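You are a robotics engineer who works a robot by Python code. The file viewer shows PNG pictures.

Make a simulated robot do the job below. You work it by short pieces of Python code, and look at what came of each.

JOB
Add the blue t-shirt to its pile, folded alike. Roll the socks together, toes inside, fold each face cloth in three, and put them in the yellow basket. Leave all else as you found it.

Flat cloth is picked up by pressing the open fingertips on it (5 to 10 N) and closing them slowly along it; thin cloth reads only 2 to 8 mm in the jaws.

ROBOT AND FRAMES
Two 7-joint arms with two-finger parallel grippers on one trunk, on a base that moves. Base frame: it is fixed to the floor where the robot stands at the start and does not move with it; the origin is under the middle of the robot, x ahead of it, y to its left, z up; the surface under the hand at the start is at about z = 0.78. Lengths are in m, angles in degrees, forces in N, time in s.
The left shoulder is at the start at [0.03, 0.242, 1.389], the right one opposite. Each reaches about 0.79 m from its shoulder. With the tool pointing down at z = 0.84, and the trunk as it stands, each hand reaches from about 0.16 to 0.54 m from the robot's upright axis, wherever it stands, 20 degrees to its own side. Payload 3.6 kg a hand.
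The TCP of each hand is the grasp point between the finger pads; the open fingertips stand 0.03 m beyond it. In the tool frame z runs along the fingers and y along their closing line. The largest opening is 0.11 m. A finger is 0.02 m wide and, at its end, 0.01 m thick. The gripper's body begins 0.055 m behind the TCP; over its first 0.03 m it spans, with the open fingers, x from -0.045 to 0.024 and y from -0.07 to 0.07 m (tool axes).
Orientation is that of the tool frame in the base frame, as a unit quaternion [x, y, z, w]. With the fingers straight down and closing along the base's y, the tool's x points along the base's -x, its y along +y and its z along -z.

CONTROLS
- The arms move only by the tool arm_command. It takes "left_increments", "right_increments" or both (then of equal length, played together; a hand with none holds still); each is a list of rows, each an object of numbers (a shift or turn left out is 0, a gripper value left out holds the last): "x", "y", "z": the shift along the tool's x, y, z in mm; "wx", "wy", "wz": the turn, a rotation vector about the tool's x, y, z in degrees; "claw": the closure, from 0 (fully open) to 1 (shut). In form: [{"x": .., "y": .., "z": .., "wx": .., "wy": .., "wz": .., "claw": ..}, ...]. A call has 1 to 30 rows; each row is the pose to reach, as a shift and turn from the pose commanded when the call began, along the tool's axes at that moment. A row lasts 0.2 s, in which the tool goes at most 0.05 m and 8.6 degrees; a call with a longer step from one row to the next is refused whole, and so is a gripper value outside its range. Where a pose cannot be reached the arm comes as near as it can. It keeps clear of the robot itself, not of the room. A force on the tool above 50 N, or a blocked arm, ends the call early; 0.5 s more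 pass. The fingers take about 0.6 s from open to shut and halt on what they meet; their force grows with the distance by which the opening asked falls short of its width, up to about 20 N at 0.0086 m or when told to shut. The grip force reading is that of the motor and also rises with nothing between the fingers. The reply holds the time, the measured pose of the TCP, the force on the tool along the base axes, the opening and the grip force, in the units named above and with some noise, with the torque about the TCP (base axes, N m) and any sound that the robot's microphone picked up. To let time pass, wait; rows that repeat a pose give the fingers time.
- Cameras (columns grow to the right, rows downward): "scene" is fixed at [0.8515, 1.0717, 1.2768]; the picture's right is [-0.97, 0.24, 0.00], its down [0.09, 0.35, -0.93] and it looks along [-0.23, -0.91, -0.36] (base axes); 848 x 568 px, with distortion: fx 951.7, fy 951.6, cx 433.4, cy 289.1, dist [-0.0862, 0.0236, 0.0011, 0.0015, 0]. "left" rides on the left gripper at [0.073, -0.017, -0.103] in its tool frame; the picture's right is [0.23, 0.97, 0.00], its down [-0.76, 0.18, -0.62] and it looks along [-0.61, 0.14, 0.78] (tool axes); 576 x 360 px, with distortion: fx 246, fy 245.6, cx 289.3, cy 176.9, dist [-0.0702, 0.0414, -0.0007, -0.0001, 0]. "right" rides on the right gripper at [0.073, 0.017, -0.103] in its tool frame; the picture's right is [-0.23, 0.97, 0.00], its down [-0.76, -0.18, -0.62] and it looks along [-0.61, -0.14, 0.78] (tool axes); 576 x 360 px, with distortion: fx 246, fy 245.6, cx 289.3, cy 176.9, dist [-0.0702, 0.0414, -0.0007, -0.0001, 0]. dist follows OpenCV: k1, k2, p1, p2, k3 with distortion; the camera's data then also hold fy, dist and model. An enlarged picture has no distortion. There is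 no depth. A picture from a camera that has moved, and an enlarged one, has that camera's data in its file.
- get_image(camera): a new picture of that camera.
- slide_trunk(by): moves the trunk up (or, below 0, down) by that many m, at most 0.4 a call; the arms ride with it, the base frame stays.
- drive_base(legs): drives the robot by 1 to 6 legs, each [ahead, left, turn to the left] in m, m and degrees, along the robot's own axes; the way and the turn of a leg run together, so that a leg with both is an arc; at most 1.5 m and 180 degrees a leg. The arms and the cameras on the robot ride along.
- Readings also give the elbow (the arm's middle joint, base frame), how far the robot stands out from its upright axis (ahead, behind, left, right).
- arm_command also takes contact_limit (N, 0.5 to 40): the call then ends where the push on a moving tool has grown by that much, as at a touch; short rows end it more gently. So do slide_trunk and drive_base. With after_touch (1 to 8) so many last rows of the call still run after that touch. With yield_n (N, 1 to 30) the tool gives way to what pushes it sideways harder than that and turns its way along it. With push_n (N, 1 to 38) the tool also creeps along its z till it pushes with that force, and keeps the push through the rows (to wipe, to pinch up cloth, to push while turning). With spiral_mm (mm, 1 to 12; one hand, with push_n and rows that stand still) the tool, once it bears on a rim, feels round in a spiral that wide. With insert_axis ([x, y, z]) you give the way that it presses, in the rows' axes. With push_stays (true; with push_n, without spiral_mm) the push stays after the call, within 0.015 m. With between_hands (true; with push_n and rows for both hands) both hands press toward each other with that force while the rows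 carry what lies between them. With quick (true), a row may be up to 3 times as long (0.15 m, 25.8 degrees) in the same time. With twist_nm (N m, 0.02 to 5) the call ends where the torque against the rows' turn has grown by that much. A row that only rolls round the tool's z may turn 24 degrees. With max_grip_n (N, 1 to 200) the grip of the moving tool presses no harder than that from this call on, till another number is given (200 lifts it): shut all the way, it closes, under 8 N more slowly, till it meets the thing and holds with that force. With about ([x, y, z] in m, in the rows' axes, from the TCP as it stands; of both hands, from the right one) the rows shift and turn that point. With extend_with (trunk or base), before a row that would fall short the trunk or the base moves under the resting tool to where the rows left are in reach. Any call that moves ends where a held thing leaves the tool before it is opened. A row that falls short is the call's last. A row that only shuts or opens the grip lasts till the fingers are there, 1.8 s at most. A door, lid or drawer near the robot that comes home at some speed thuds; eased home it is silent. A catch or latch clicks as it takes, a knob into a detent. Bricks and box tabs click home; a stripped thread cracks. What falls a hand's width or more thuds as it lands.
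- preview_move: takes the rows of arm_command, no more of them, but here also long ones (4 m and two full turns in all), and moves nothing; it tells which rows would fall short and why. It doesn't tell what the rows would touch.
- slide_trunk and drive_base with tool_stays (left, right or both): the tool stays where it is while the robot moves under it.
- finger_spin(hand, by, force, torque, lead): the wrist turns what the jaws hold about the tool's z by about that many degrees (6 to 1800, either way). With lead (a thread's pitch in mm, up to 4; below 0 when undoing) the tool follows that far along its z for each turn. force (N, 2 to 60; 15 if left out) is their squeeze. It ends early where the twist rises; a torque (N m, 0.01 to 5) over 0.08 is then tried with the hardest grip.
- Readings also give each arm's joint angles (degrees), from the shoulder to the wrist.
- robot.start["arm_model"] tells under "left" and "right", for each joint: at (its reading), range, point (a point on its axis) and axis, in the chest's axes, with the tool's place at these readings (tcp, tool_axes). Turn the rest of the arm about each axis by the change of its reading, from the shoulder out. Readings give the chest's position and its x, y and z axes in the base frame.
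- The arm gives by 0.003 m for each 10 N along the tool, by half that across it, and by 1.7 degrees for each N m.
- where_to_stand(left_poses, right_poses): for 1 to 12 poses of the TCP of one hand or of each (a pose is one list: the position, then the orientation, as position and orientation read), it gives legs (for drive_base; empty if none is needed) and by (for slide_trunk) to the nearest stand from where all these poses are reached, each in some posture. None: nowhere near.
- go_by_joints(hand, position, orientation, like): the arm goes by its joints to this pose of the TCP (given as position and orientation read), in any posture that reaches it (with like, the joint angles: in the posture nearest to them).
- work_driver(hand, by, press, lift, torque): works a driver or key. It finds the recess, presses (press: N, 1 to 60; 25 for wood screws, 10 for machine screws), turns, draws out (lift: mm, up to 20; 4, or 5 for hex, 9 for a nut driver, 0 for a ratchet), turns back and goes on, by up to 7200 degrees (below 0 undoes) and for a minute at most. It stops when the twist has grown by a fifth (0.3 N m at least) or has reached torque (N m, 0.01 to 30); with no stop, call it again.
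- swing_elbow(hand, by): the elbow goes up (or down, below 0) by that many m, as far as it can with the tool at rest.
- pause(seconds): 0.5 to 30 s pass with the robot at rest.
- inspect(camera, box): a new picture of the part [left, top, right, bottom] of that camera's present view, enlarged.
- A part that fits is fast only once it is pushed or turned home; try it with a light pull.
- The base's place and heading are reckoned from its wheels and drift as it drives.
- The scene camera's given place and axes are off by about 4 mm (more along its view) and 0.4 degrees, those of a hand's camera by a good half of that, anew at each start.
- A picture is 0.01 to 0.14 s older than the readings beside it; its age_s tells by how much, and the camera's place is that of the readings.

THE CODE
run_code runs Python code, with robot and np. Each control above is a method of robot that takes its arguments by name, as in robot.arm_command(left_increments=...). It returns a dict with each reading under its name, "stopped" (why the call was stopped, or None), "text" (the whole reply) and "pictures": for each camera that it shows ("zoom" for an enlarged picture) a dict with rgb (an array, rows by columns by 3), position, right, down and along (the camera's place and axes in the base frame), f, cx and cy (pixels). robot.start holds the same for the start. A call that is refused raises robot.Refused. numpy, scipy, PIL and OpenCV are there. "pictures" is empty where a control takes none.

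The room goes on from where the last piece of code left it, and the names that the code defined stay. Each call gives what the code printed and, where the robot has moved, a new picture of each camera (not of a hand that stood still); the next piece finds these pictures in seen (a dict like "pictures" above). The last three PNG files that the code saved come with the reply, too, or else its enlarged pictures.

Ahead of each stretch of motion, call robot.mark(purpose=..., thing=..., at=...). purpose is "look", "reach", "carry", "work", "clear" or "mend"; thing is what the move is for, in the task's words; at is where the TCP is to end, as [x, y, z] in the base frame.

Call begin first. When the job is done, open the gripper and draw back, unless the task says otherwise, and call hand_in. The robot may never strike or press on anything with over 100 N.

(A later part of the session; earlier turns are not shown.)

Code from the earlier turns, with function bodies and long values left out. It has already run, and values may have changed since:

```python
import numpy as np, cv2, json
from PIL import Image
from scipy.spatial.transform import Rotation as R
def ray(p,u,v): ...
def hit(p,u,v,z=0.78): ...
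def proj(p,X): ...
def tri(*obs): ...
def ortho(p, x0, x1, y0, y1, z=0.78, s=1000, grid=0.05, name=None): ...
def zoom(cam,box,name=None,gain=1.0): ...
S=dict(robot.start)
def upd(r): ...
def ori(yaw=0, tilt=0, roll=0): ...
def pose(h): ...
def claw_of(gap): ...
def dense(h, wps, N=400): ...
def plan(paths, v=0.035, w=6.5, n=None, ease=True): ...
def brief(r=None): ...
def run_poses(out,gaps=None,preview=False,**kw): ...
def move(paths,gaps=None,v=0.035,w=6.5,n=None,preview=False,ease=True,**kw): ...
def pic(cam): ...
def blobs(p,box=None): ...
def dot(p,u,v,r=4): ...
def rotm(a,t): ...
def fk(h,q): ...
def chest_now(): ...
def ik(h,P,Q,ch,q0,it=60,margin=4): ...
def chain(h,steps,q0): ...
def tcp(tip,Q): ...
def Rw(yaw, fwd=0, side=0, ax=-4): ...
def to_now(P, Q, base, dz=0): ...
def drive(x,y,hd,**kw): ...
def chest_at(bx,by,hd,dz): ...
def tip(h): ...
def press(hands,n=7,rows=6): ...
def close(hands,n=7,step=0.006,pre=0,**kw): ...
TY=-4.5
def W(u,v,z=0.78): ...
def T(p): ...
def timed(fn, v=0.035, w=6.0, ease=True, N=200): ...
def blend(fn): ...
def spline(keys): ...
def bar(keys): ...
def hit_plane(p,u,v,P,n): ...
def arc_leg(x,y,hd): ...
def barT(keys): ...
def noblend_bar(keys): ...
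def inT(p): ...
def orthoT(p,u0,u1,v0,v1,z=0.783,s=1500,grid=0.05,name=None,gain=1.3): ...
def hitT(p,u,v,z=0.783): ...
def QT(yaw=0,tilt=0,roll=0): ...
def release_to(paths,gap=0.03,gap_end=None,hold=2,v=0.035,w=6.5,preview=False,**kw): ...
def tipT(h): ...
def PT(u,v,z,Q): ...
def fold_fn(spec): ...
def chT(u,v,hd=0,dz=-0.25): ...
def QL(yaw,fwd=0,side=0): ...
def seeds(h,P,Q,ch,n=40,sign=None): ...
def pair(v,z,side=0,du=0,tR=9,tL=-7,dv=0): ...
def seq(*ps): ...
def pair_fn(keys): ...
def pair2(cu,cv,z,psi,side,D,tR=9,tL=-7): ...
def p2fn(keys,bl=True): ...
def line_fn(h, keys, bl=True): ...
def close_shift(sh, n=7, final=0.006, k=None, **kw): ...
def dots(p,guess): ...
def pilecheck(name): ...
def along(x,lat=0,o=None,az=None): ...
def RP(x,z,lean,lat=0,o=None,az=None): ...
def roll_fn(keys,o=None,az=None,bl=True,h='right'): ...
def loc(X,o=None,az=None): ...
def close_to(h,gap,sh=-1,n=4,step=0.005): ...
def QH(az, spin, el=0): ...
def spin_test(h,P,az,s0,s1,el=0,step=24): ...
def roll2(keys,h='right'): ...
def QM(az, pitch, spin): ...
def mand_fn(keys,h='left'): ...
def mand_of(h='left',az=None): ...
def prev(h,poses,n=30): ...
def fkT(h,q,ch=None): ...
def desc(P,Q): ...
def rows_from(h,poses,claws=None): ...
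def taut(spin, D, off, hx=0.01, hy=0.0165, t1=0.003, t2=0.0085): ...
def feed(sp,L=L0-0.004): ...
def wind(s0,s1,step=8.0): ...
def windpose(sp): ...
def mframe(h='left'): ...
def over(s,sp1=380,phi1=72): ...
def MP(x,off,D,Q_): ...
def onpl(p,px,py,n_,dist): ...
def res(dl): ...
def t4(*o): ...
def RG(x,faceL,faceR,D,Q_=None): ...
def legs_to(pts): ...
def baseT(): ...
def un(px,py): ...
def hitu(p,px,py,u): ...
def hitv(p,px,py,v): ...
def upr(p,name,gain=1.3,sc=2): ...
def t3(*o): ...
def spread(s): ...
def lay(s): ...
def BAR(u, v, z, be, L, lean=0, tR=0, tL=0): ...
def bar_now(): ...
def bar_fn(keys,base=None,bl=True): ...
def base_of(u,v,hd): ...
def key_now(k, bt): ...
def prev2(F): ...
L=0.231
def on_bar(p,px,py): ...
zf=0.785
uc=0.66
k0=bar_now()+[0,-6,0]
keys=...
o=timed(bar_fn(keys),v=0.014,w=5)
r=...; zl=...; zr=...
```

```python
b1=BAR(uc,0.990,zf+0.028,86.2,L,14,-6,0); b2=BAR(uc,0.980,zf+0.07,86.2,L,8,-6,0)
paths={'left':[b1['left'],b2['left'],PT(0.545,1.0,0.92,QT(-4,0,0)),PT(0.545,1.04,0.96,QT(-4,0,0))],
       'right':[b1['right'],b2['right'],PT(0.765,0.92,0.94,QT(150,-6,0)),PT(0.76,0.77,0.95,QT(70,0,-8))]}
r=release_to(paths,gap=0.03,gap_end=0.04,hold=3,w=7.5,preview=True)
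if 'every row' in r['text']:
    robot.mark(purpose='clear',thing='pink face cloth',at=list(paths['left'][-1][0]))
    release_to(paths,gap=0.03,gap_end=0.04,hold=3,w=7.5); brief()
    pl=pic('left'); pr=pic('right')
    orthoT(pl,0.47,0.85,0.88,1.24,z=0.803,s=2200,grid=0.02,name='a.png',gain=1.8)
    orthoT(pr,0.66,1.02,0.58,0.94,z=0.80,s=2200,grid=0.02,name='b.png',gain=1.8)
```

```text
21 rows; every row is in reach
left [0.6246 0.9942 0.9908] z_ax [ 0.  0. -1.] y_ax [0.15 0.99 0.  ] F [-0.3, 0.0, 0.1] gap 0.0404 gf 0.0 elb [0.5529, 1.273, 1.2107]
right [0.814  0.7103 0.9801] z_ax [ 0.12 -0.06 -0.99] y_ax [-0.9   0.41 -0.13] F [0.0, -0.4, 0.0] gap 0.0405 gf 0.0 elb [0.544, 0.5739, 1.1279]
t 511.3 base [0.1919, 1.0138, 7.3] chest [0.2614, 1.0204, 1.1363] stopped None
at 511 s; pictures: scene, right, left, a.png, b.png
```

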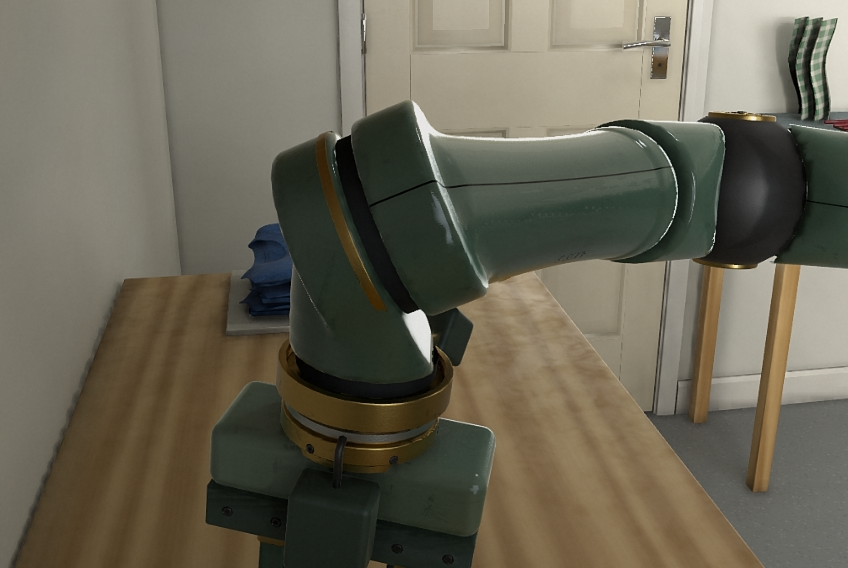

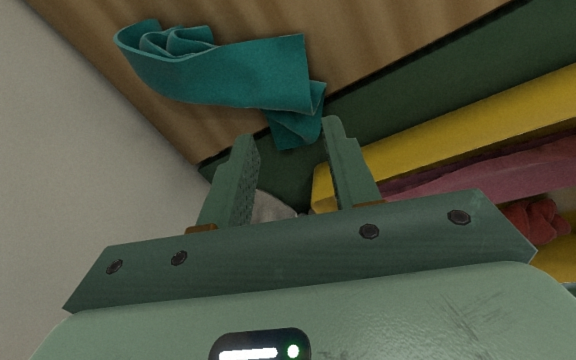

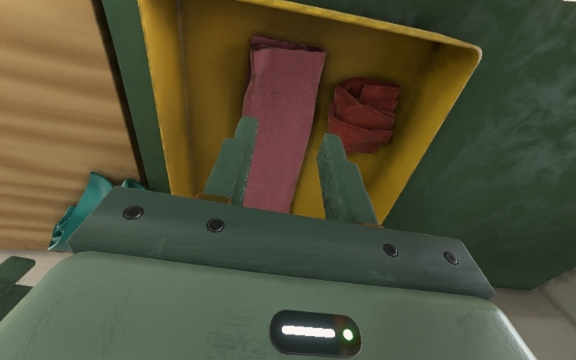

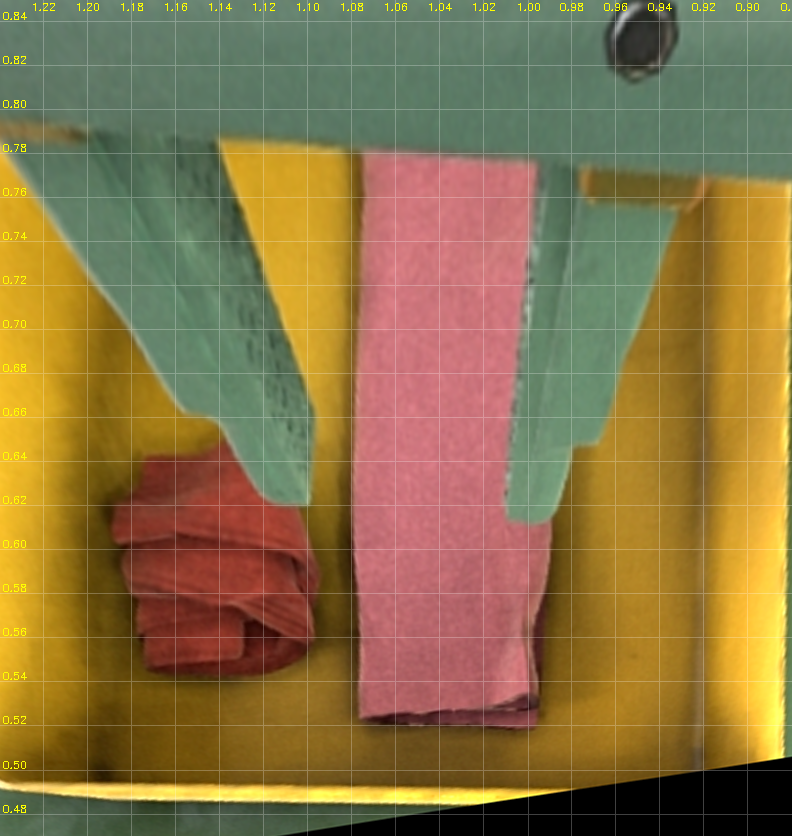

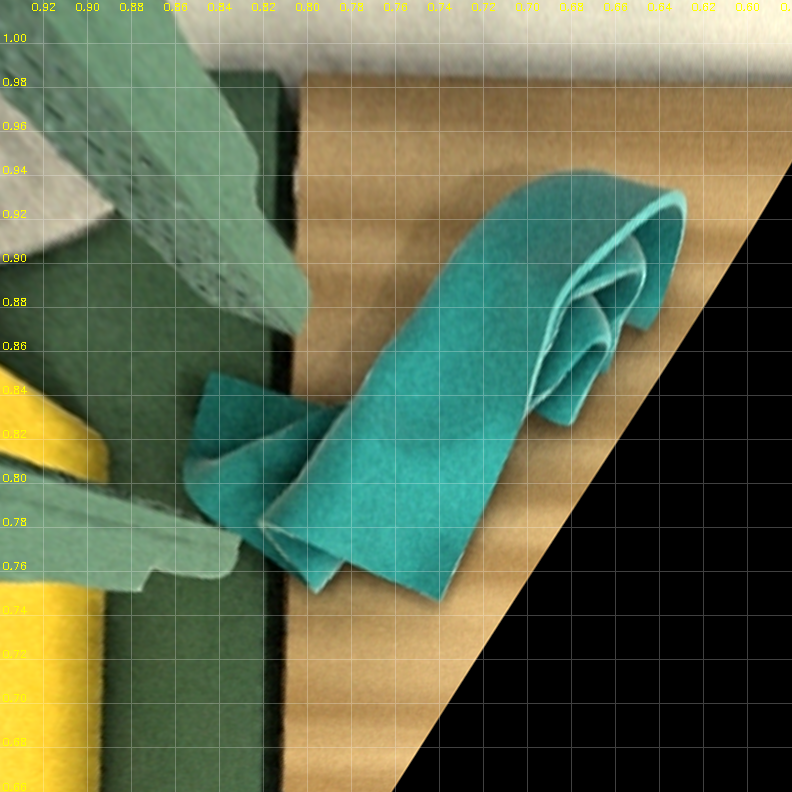

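```python
z0=zoom('right',[250,15,370,90],'a.png',2.2)
P,Q=PT(0.763,0.752,0.835,QT(68,0,-3))
r=move({'right':[(P,Q)]},preview=True)
if 'every row' in r['text']:
    robot.mark(purpose='reach',thing='teal face cloth',at=list(PT(0.763,0.752,0.785,Q)[0]))
    move({'right':[(P,Q)]},{'right':0.036},v=0.028); brief()
    z1=zoom('right',[180,20,420,170],'b.png',2.2)
```

```text
6 rows; every row is in reach
left [0.6246 0.9942 0.9908] z_ax [ 0.  0. -1.] y_ax [0.15 0.99 0.  ] F [-0.2, 0.0, 0.1] gap 0.0404 gf 0.1 elb [0.5529, 1.273, 1.2122]
right [0.8188 0.6905 0.8647] z_ax [ 0.05 -0.03 -1.  ] y_ax [-0.89  0.45 -0.06] F [-0.3, -0.4, 0.3] gap 0.0375 gf 0.0 elb [0.545, 0.5819, 1.0819]
t 513.2 base [0.1919, 1.0138, 7.3] chest [0.2611, 1.0205, 1.1375] stopped None
at 513 s; pictures: scene, right, a.png, b.png
```

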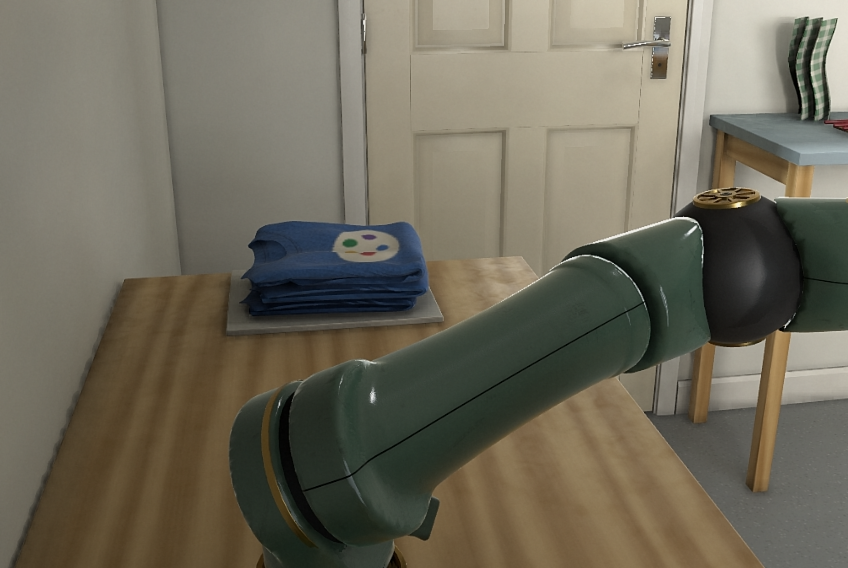

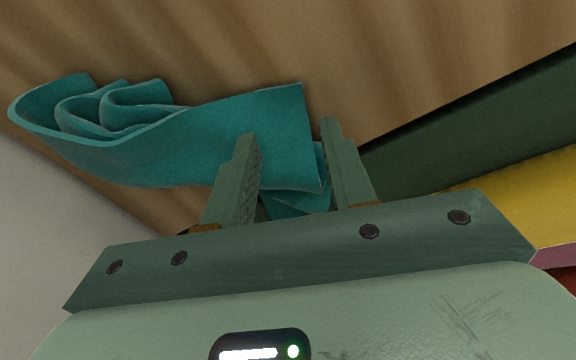

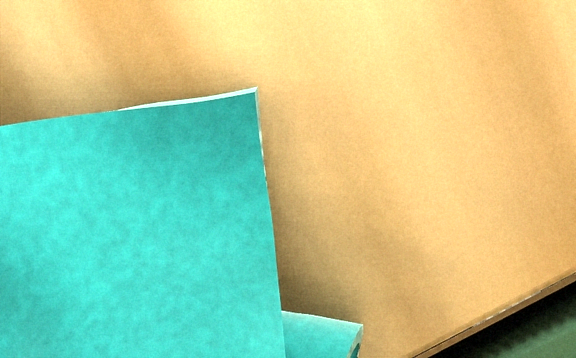

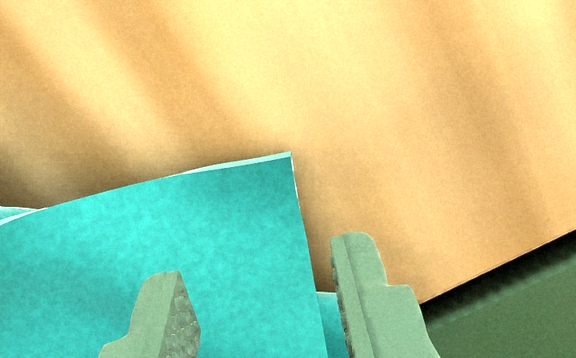

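```python
pr2=pic('right')
K1=t3((z0,256,92),(z1,290,156))
K1b=t3((pr,311,114),(pr2,321,192))
K1c=t3((z0,362,324),(pr2,323,142))
print(hitT(z1,290,156,0.79).round(3))
```

```text
[0.75  0.743 0.778] rel [-0.013 -0.009 -0.057] 0.0001
[0.778 0.814 0.817] rel [ 0.015  0.063 -0.018] 0.0008
[0.762 0.806 0.762] rel [-0.002  0.054 -0.072] 0.0053
[0.748 0.74  0.79 ]
at 513 s; pictures: none, as the robot has not moved
```

```python
P,Q=PT(0.759,0.757,0.791,QT(68,0,-5))
move({'right':[(P,Q)]},v=0.02)
press(['right'],6,6); print(tipT('right'),S['right_force'])
close_shift({'right':-1},n=5,final=0.006); brief(); print(tipT('right'))
z1=zoom('right',[180,40,420,190],'b.png',2.2)
```

```text
[0.7603 0.7579 0.781 ] [1.2, 0.2, 4.5]
left [0.624  0.9944 0.991 ] z_ax [ 0.  0. -1.] y_ax [0.15 0.99 0.  ] F [-0.3, 0.1, 0.2] gap 0.0404 gf 0.0 elb [0.5529, 1.273, 1.2122]
right [0.8276 0.6893 0.8122] z_ax [ 0.08 -0.03 -1.  ] y_ax [-0.89  0.45 -0.09] F [-1.4, -0.3, 5.3] gap 0.0039 gf 6.4 elb [0.5469, 0.5931, 1.057]
t 518.2 base [0.1919, 1.0138, 7.3] chest [0.2604, 1.0207, 1.1378] stopped None
[0.7735 0.7514 0.7823]
at 518 s; pictures: scene, right, b.png
```

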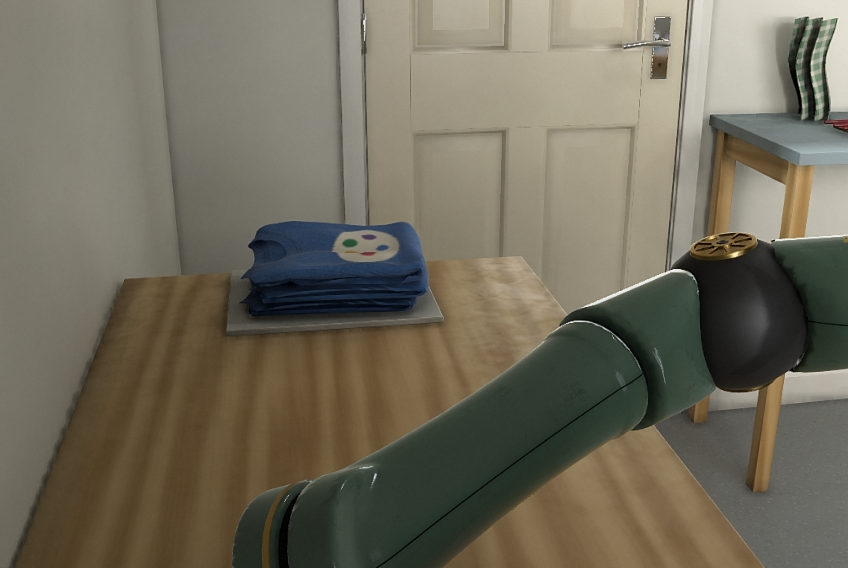

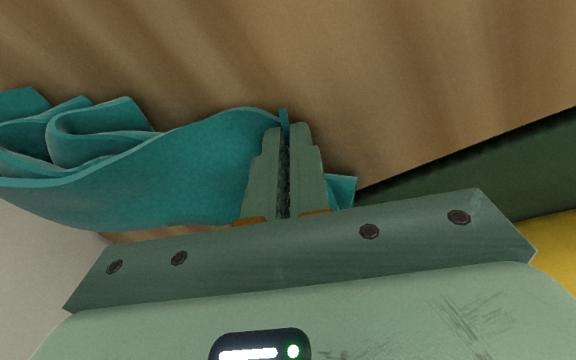

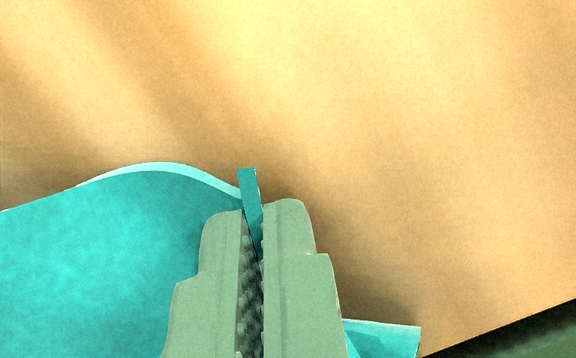

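```python
t=tipT('right'); tl_=tipT('left')
fR=line_fn('right',[[t[0],t[1],t[2],68,0,-5],[0.77,0.745,0.89,68,0,-8],[0.69,0.75,1.07,72,0,-22],[0.60,0.84,1.24,80,0,-38]])
fL=line_fn('left',[[tl_[0],tl_[1],tl_[2],-4,0,0],[0.55,1.16,0.99,-35,30,0],[0.524,1.255,1.0,-73,68,0]])
o=timed(lambda s:{**fR(s),**fL(s)},v=0.035,w=7)
r=run_poses(o,preview=True)
if 'every row' in r['text']:
    robot.mark(purpose='carry',thing='teal face cloth',at=list(o['right'][-1][0]))
    r=run_poses(o,{'left':0.05}); brief()
    pl=pic('left'); upr(pl,'a.png')
```

```text
18 rows; every row is in reach
left [0.6156 1.2374 1.0114] z_ax [ 0.21 -0.9  -0.37] y_ax [ 0.98  0.22 -0.  ] F [-0.6, -0.5, -0.5] gap 0.0493 gf 0.0 elb [0.3289, 1.5591, 1.0679]
right [0.6485 0.7969 1.2623] z_ax [ 0.59 -0.16 -0.79] y_ax [-0.77  0.19 -0.61] F [0.7, 0.0, -0.4] gap 0.0037 gf 6.3 elb [0.4718, 0.5698, 1.296]
t 522.3 base [0.1919, 1.0138, 7.3] chest [0.261, 1.0208, 1.1372] stopped None
at 523 s; pictures: scene, right, left, a.png
```

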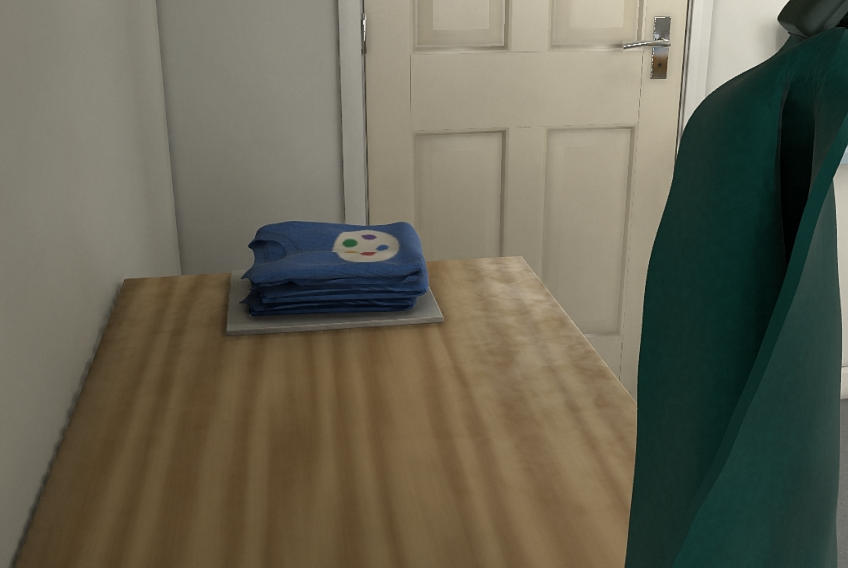

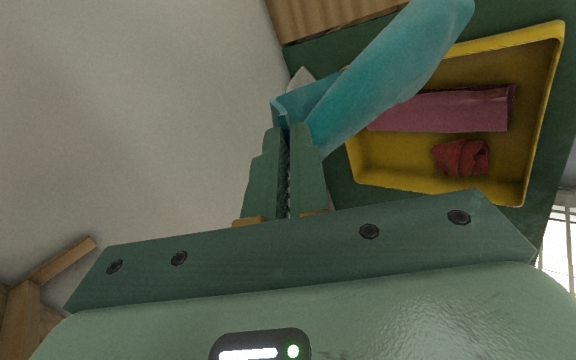

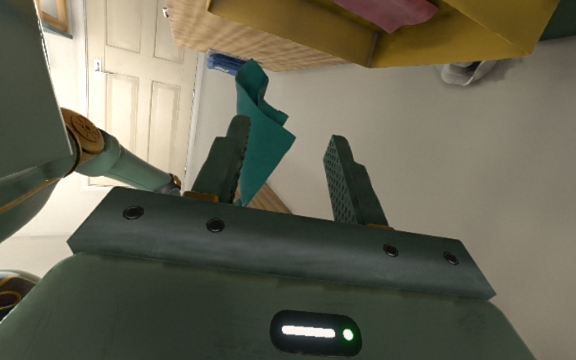

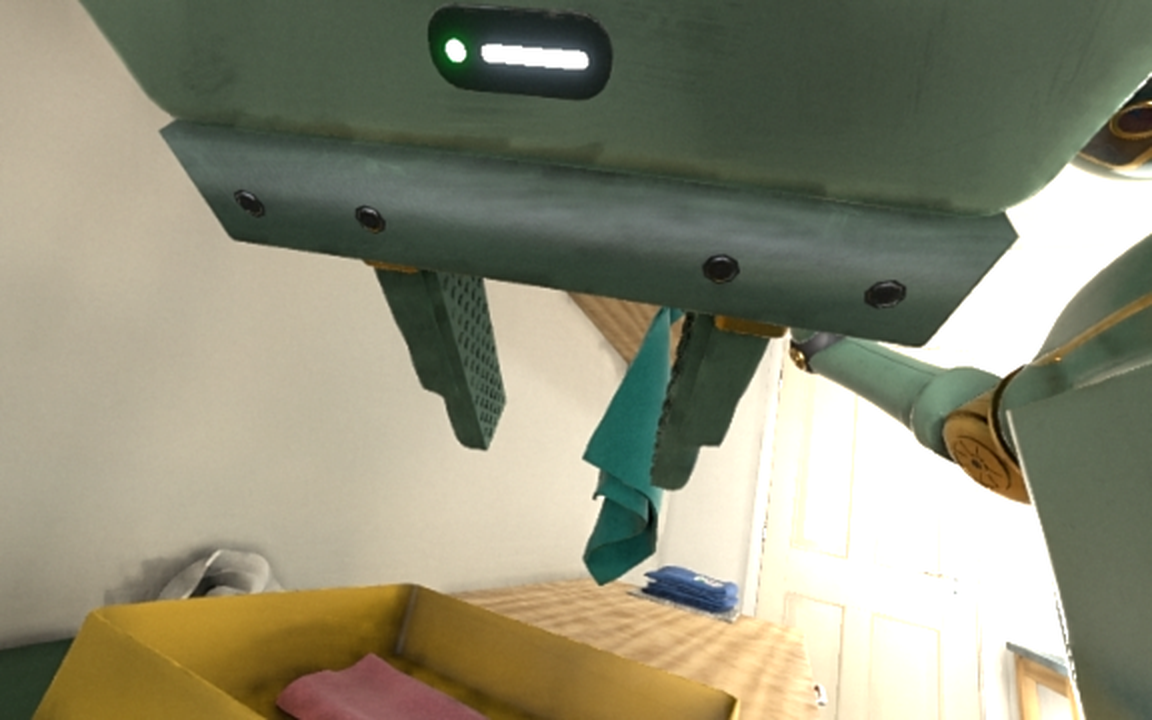

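```python
zb=zoom('right',[330,30,570,210],'a.png',2.0)
zg=zoom('left',[410,30,530,105]); zg_frame=baseT(); Image.fromarray(np.clip(zg['rgb']*1.4,0,255).astype(np.uint8)[::-1,::-1]).save('b.png')
robot.mark(purpose='carry',thing='teal face cloth',at=list(W(0.57,0.08,1.26)))
r=upd(robot.drive_base(legs=legs_to([(0.07,0.66,6),(0.13,0.36,0)]))); brief(); print(baseT(),tipT('right'),tipT('left'))
```

```text
left [0.6135 0.4796 1.0109] z_ax [ 0.01 -0.93 -0.38] y_ax [ 1.    0.01 -0.  ] F [-0.7, -0.3, -0.3] gap 0.0493 gf 0.2 elb [0.402, 0.8559, 1.068]
right [0.5512 0.0413 1.2618] z_ax [ 0.55 -0.28 -0.79] y_ax [-0.71  0.35 -0.61] F [0.4, 0.2, 0.1] gap 0.0037 gf 6.6 elb [0.329, -0.142, 1.296]
t 533.2 base [0.1498, 0.3523, -5.0] chest [0.2208, 0.3438, 1.1371] stopped None
[ 0.122  0.363 -0.5  ] [0.5633 0.0773 1.2381] [0.5763 0.4986 0.9996]
at 534 s; pictures: scene, right, left, a.png, b.png
```

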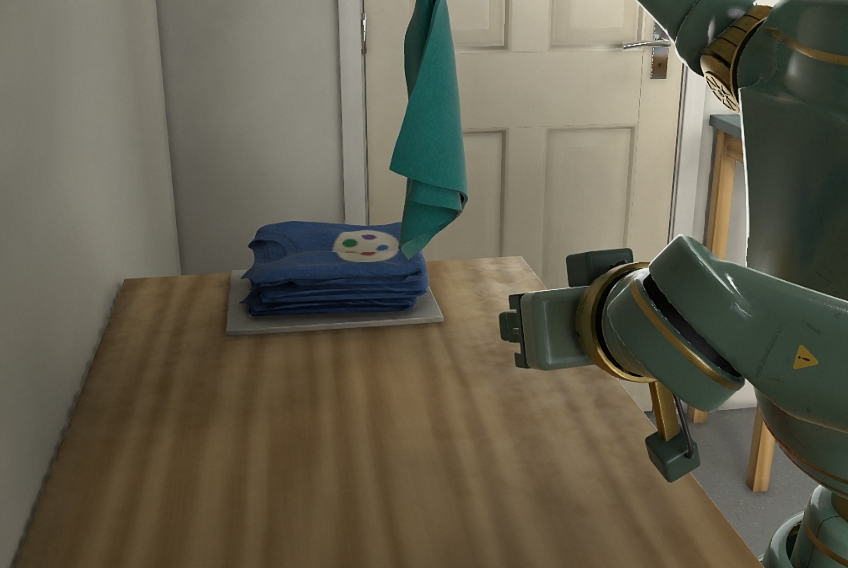

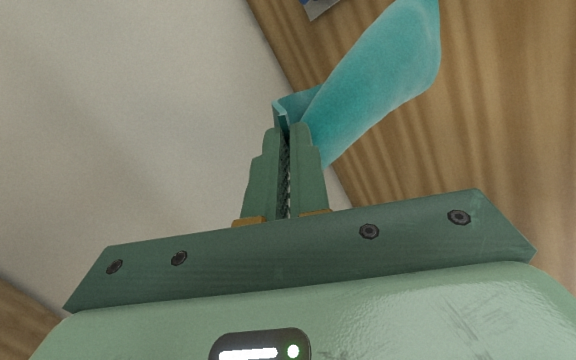

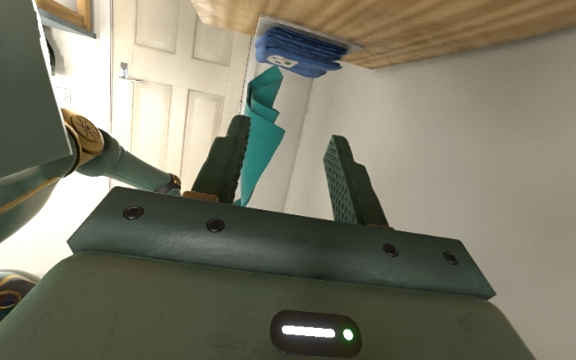

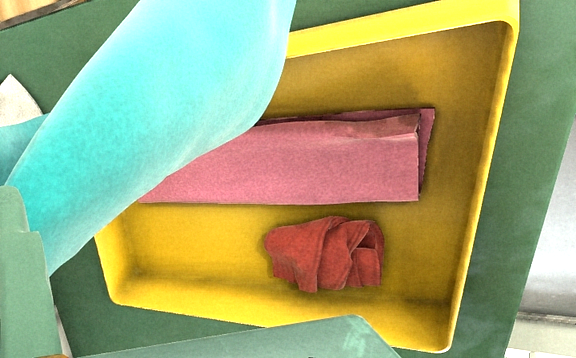

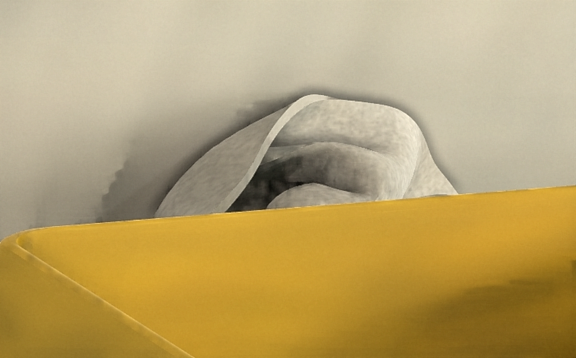

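```python
zs=zoom('scene',[230,0,630,268],'a.png',1.5)
zl=zoom('left',[150,55,390,205]); Image.fromarray(np.clip(zl['rgb']*1.5,0,255).astype(np.uint8)).resize((1152,716),Image.LANCZOS).save('b.png')
```

```text
at 539 s; pictures: a.png, b.png
```

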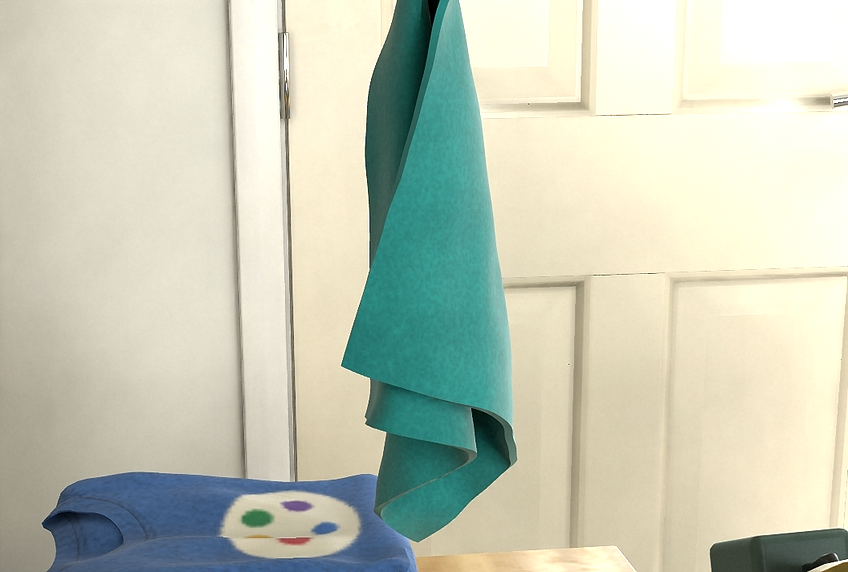

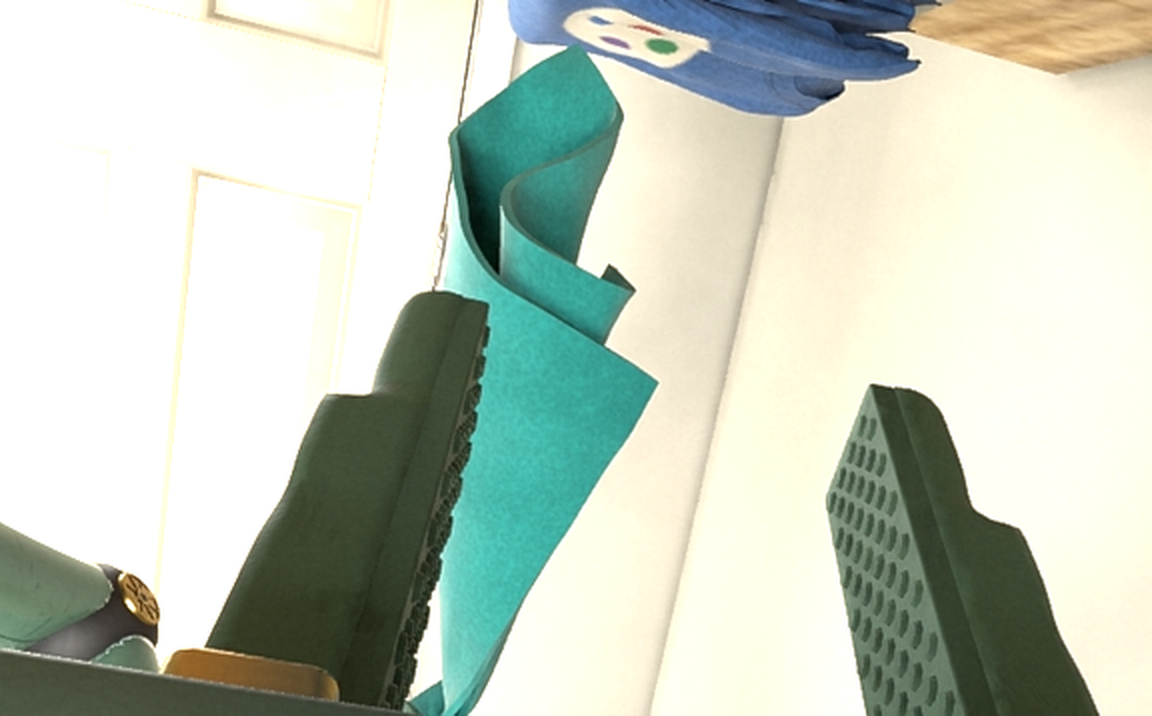

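```python
cB=t3((zs,342,366),(zl,657/2,383/2))
cF=t3((zs,480,410),(zl,492/2,272/2))
cP=t3((zs,366,422),(zl,635/2,292/2))
cQ=t3((zs,476,452),(zl,502/2,200/2))
cC=t3((zs,418,541),(zl,579/2,45/2))
print(np.degrees(np.arctan2(*(cB-cF)[[1,0]])))
```

```text
[0.643 0.148 1.034] rel [ 0.08   0.071 -0.204] 0.0018
[0.566 0.129 1.002] rel [ 0.003  0.051 -0.236] 0.0029
[0.628 0.129 0.998] rel [ 0.065  0.051 -0.24 ] 0.0018
[0.565 0.107 0.973] rel [ 0.002  0.03  -0.266] 0.0018
[0.588 0.035 0.895] rel [ 0.025 -0.042 -0.343] 0.0023
14.387526308907926
at 539 s; pictures: none, as the robot has not moved
```

```python
t=tipT('right'); tl_=tipT('left')
fR=line_fn('right',[[t[0],t[1],t[2],68,0,-38],[0.585,0.21,1.19,118,0,-36]])
fL=line_fn('left',[[tl_[0],tl_[1],tl_[2],-85,68,0],[0.622,0.372,1.045,-112,62,0]])
o=timed(lambda s:{**fR(s),**fL(s)},v=0.018,w=4)
r=run_poses(o,preview=True)
if 'every row' in r['text']:
    robot.mark(purpose='reach',thing='teal face cloth',at=list(o['left'][-1][0]))
    r=run_poses(o,{'left':0.04}); brief()
    zl0=zoom('left',[160,0,440,175]); Image.fromarray(np.clip(zl0['rgb']*1.5,0,255).astype(np.uint8)).resize((1152,716),Image.LANCZOS).save('b.png')
    zs=zoom('scene',[250,20,700,322],'a.png',1.4)
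```

```text
15 rows; every row is in reach
left [0.661  0.3467 1.0588] z_ax [-0.39 -0.79 -0.47] y_ax [ 0.9  -0.44  0.  ] F [-0.1, -0.3, -0.4] gap 0.0404 gf 0.0 elb [0.5449, 0.7039, 1.076]
right [0.5835 0.1564 1.2147] z_ax [ 0.54  0.23 -0.81] y_ax [-0.74 -0.32 -0.59] F [1.1, -0.1, -0.1] gap 0.0037 gf 6.0 elb [0.414, -0.1261, 1.2201]
t 546.8 base [0.1498, 0.3527, -5.0] chest [0.2208, 0.345, 1.1373] stopped None
at 548 s; pictures: scene, right, left, b.png, a.png
```

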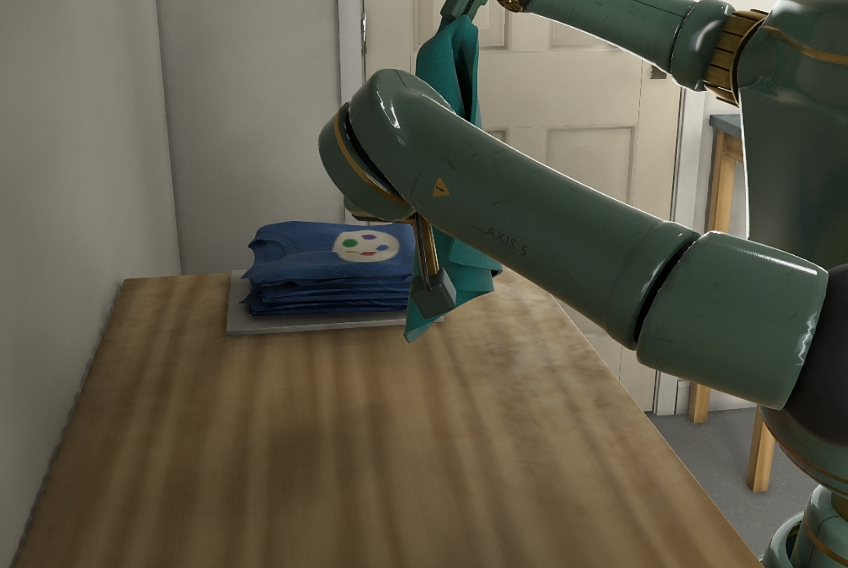

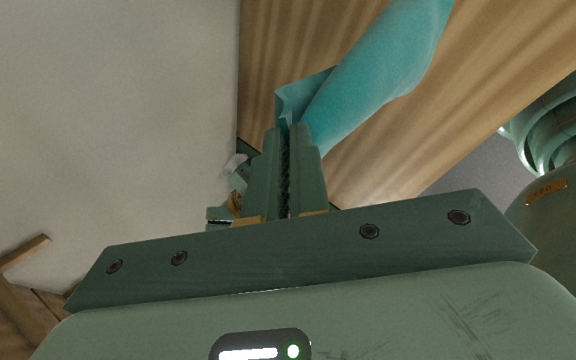

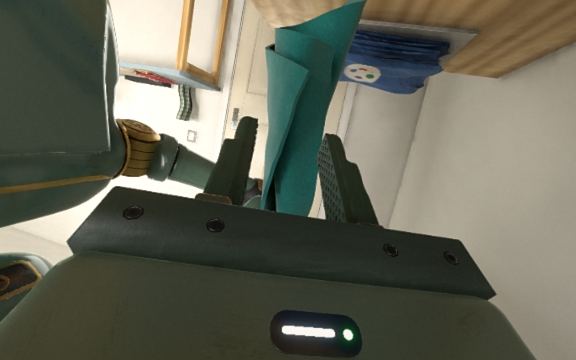

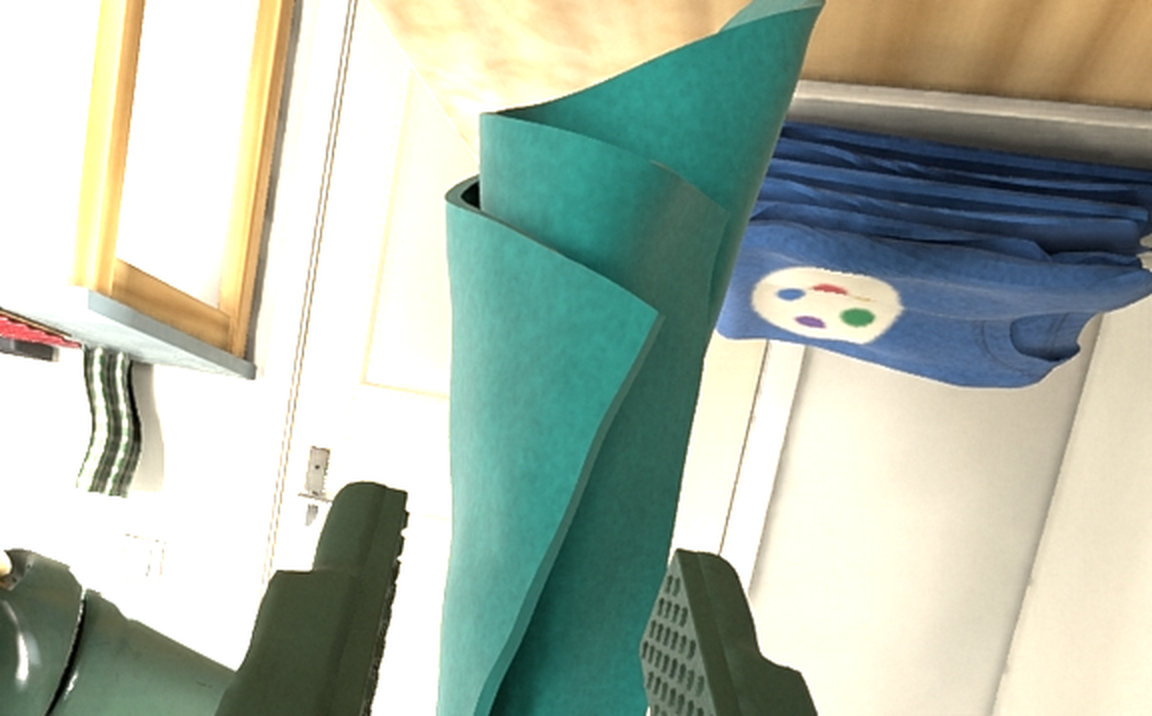

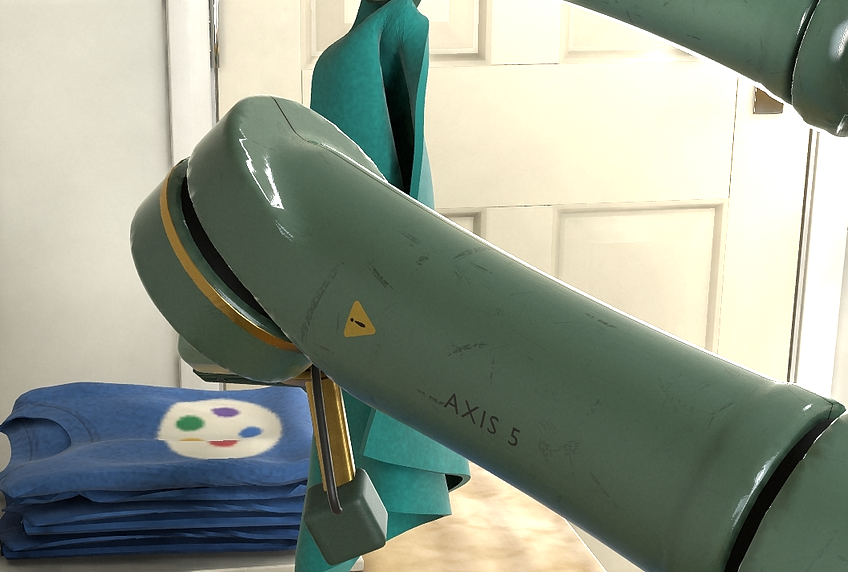

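```python
cB=t3((zs,366,441),(zl0,659/2,315/2))
cF=t3((zs,466,480),(zl0,449/2,200/2))
cQ=t3((zs,452,516),(zl0,482/2,115/2))
cP=t3((zs,335,490),(zl0,727/2,210/2))
print(np.degrees(np.arctan2(*(cB-cF)[[1,0]])))
```

```text
[0.609 0.261 0.976] rel [ 0.024  0.052 -0.214] 0.0032
[0.555 0.273 0.957] rel [-0.031  0.063 -0.233] 0.0025
[0.562 0.278 0.939] rel [-0.023  0.068 -0.252] 0.0023
[0.637 0.351 0.983] rel [ 0.052  0.142 -0.208] 0.0002
-12.175325240867155
at 548 s; pictures: none, as the robot has not moved
```

```python
o_,d_=ray(zl0,659/2,315/2)
for dist in (0.17,0.19,0.21,0.23):
    X=T(o_+d_*dist); print(dist,X.round(3),np.linalg.norm(X-tipT('right')).round(3))
Qa=QT(-128,60,0); da=R.from_euler('z',-TY,degrees=True).apply(Qa.apply([0,0,1]))
Bg=T(o_+d_*0.185); tg=Bg+[0,0,0.02]-0.04*da; print(tg)
r=move({'left':[PT(*tg,Qa)]},v=0.015,w=5,preview=True)
if 'every row' in r['text']:
    move({'left':[PT(*tg,Qa)]},v=0.015,w=5); brief()
    zl=zoom('left',[160,0,440,175]); Image.fromarray(np.clip(zl['rgb']*1.5,0,255).astype(np.uint8)).resize((1152,716),Image.LANCZOS).save('b.png')
```

```text
0.17 [0.631 0.358 1.002] 0.244
0.19 [0.628 0.339 0.997] 0.237
0.21 [0.624 0.32  0.992] 0.23
0.23 [0.62  0.301 0.987] 0.226
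[0.6499 0.3709 1.0379]
6 rows; every row is in reach
left [0.6943 0.3372 1.0533] z_ax [-0.59 -0.64 -0.5 ] y_ax [ 0.74 -0.67 -0.  ] F [-0.1, 0.0, -0.4] gap 0.0404 gf 0.0 elb [0.563, 0.5849, 1.0518]
right [0.5835 0.1564 1.2148] z_ax [ 0.54  0.23 -0.81] y_ax [-0.74 -0.32 -0.59] F [1.0, -0.1, -0.4] gap 0.0037 gf 6.1 elb [0.414, -0.1261, 1.2201]
t 554.1 base [0.1498, 0.3527, -5.0] chest [0.2206, 0.3449, 1.1377] stopped None
at 554 s; pictures: scene, left, b.png
```

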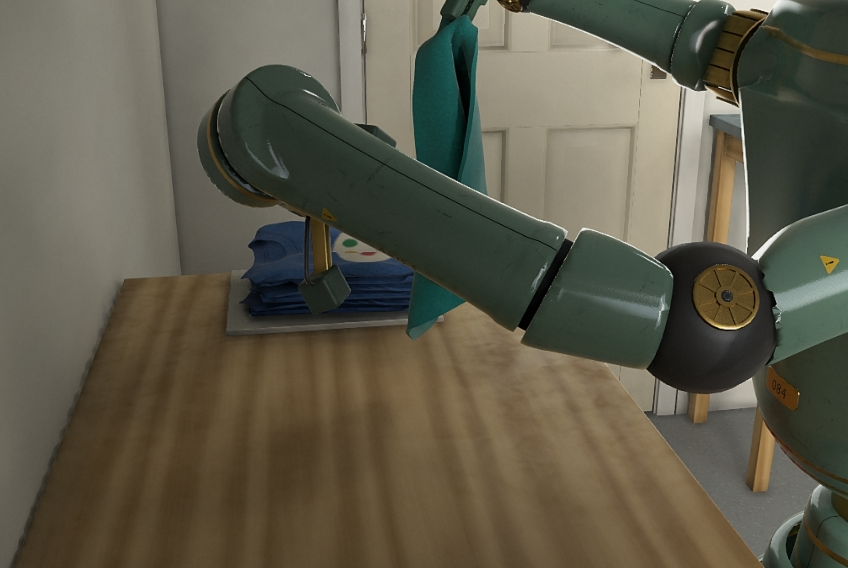

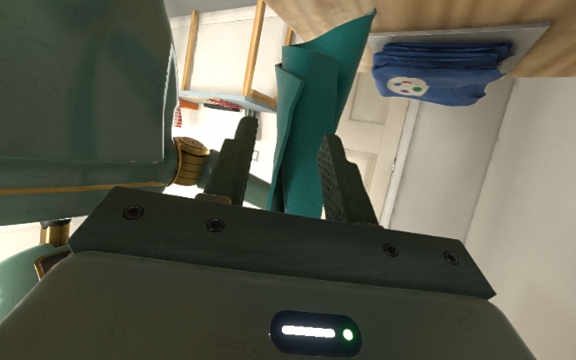

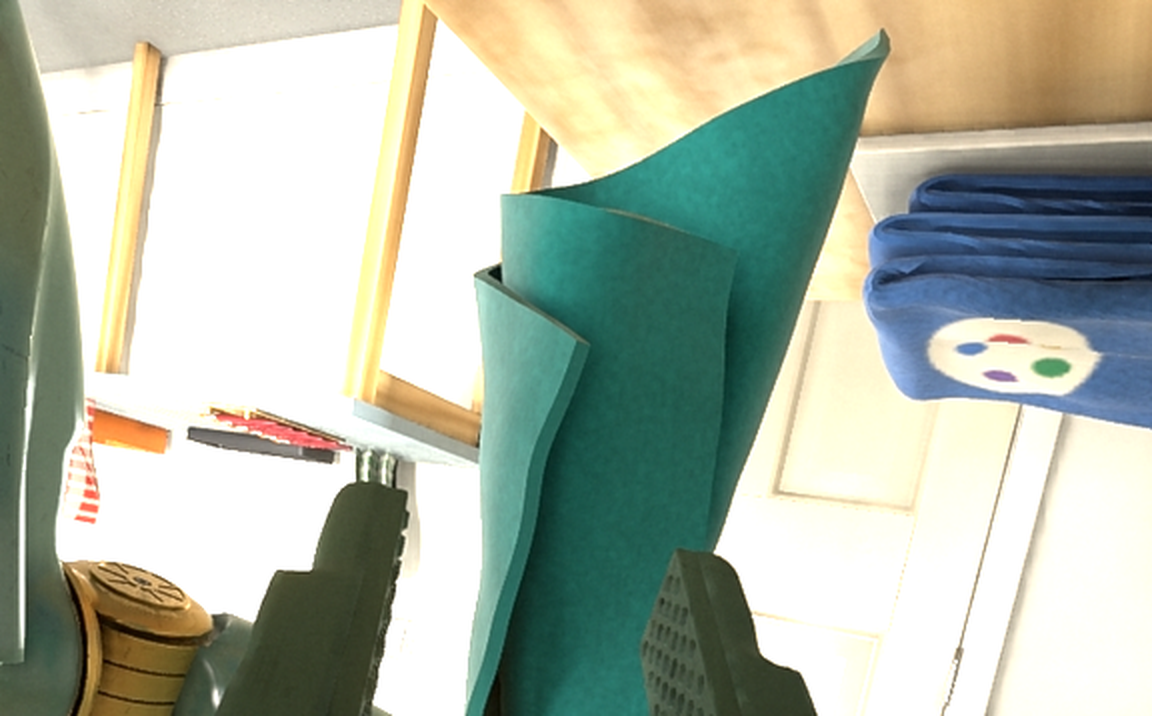

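```python
cB=t3((zl0,659/2,315/2),(zl,584/2,343/2))
cD=t3((zl0,727/2,210/2),(zl,735/2,252/2))
cF=t3((zl0,449/2,200/2),(zl,478/2,274/2))
cQ=t3((zl0,482/2,115/2),(zl,503/2,196/2))
P,Q=pose('left')
for nm,c_ in (('B',cB),('D',cD),('F',cF),('Q',cQ)): print(nm,Q.inv().apply(W(*c_)-P).round(3))
zl2=zoom('left',[160,0,440,175]); print(np.abs(zl2['rgb'].astype(int)-zl['rgb']).mean())
Image.fromarray(np.clip(zl2['rgb']*1.5,0,255).astype(np.uint8)).resize((1152,716),Image.LANCZOS).save('b.png')
```

```text
[0.625 0.324 0.992] rel [ 0.04   0.114 -0.199] 0.0009
[0.623 0.257 0.948] rel [ 0.038  0.047 -0.242] 0.0006
[0.555 0.272 0.959] rel [-0.03   0.062 -0.231] 0.0
[0.561 0.275 0.94 ] rel [-0.024  0.065 -0.25 ] 0.0001
B [0.015 0.009 0.098]
D [0.026 0.049 0.167]
F [ 0.001 -0.014  0.187]
Q [ 0.021 -0.012  0.191]
3.1148532872956753
at 554 s; pictures: b.png
```

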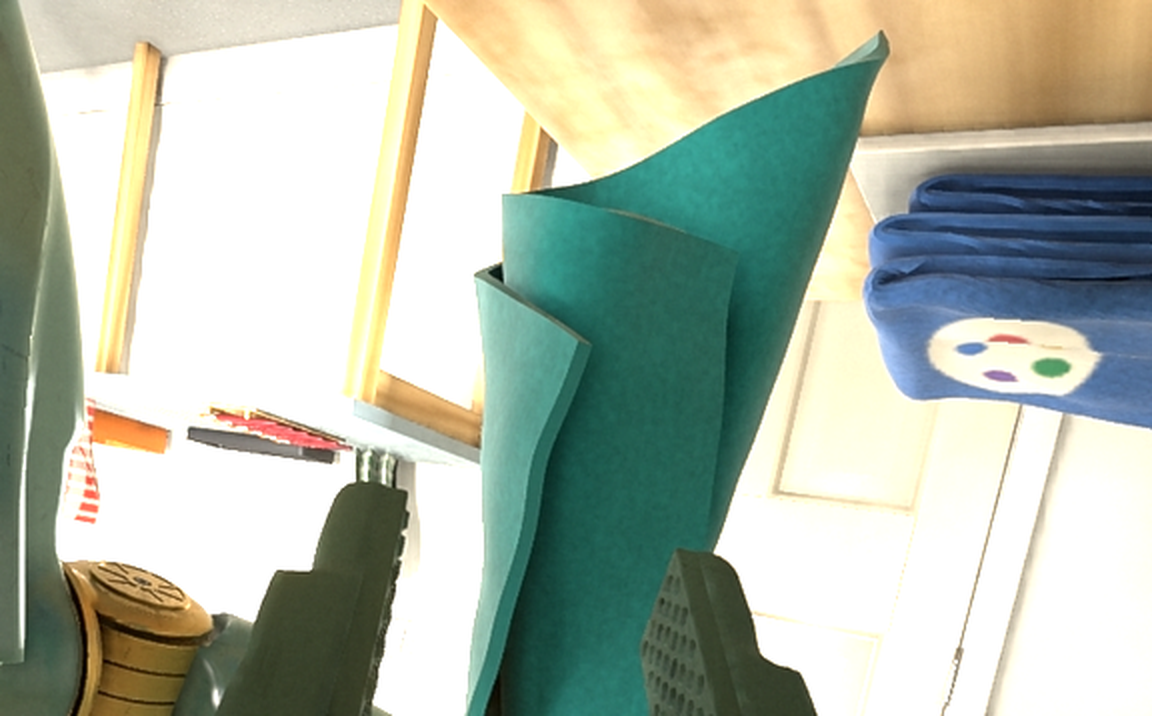

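```python
P,Q=pose('left'); P2=P+Q.apply([-0.005,0.005,0.091])
out=plan({'left':[(P2,Q)]},v=0.02); k=len(out['left'])
G=[0.04]*(k-1)+[0.034,0.024,0.012,0.0,0.0,0.0]; out['left']+=[(P2,Q)]*5
r=run_poses(out,{'left':G},preview=True)
if 'every row' in r['text']:
    robot.mark(purpose='reach',thing='teal face cloth',at=list(P2))
    run_poses(out,{'left':G}); brief()
    zl=zoom('left',[160,20,440,195],'b.png',1.8); print(np.linalg.norm(tipT('left')-tipT('right')))
```

```text
12 rows; every row is in reach
left [0.6432 0.2736 1.0129] z_ax [-0.59 -0.64 -0.5 ] y_ax [ 0.74 -0.67 -0.01] F [0.1, -0.1, -0.6] gap 0.004 gf 2.9 elb [0.54, 0.5531, 0.9938]
right [0.5835 0.1564 1.2148] z_ax [ 0.54  0.23 -0.81] y_ax [-0.74 -0.32 -0.59] F [1.0, -0.1, -0.1] gap 0.0037 gf 6.8 elb [0.414, -0.1261, 1.2201]
t 562.4 base [0.1498, 0.3527, -5.0] chest [0.2207, 0.3449, 1.1375] stopped None
0.21460586586611416
at 562 s; pictures: scene, left, b.png
```

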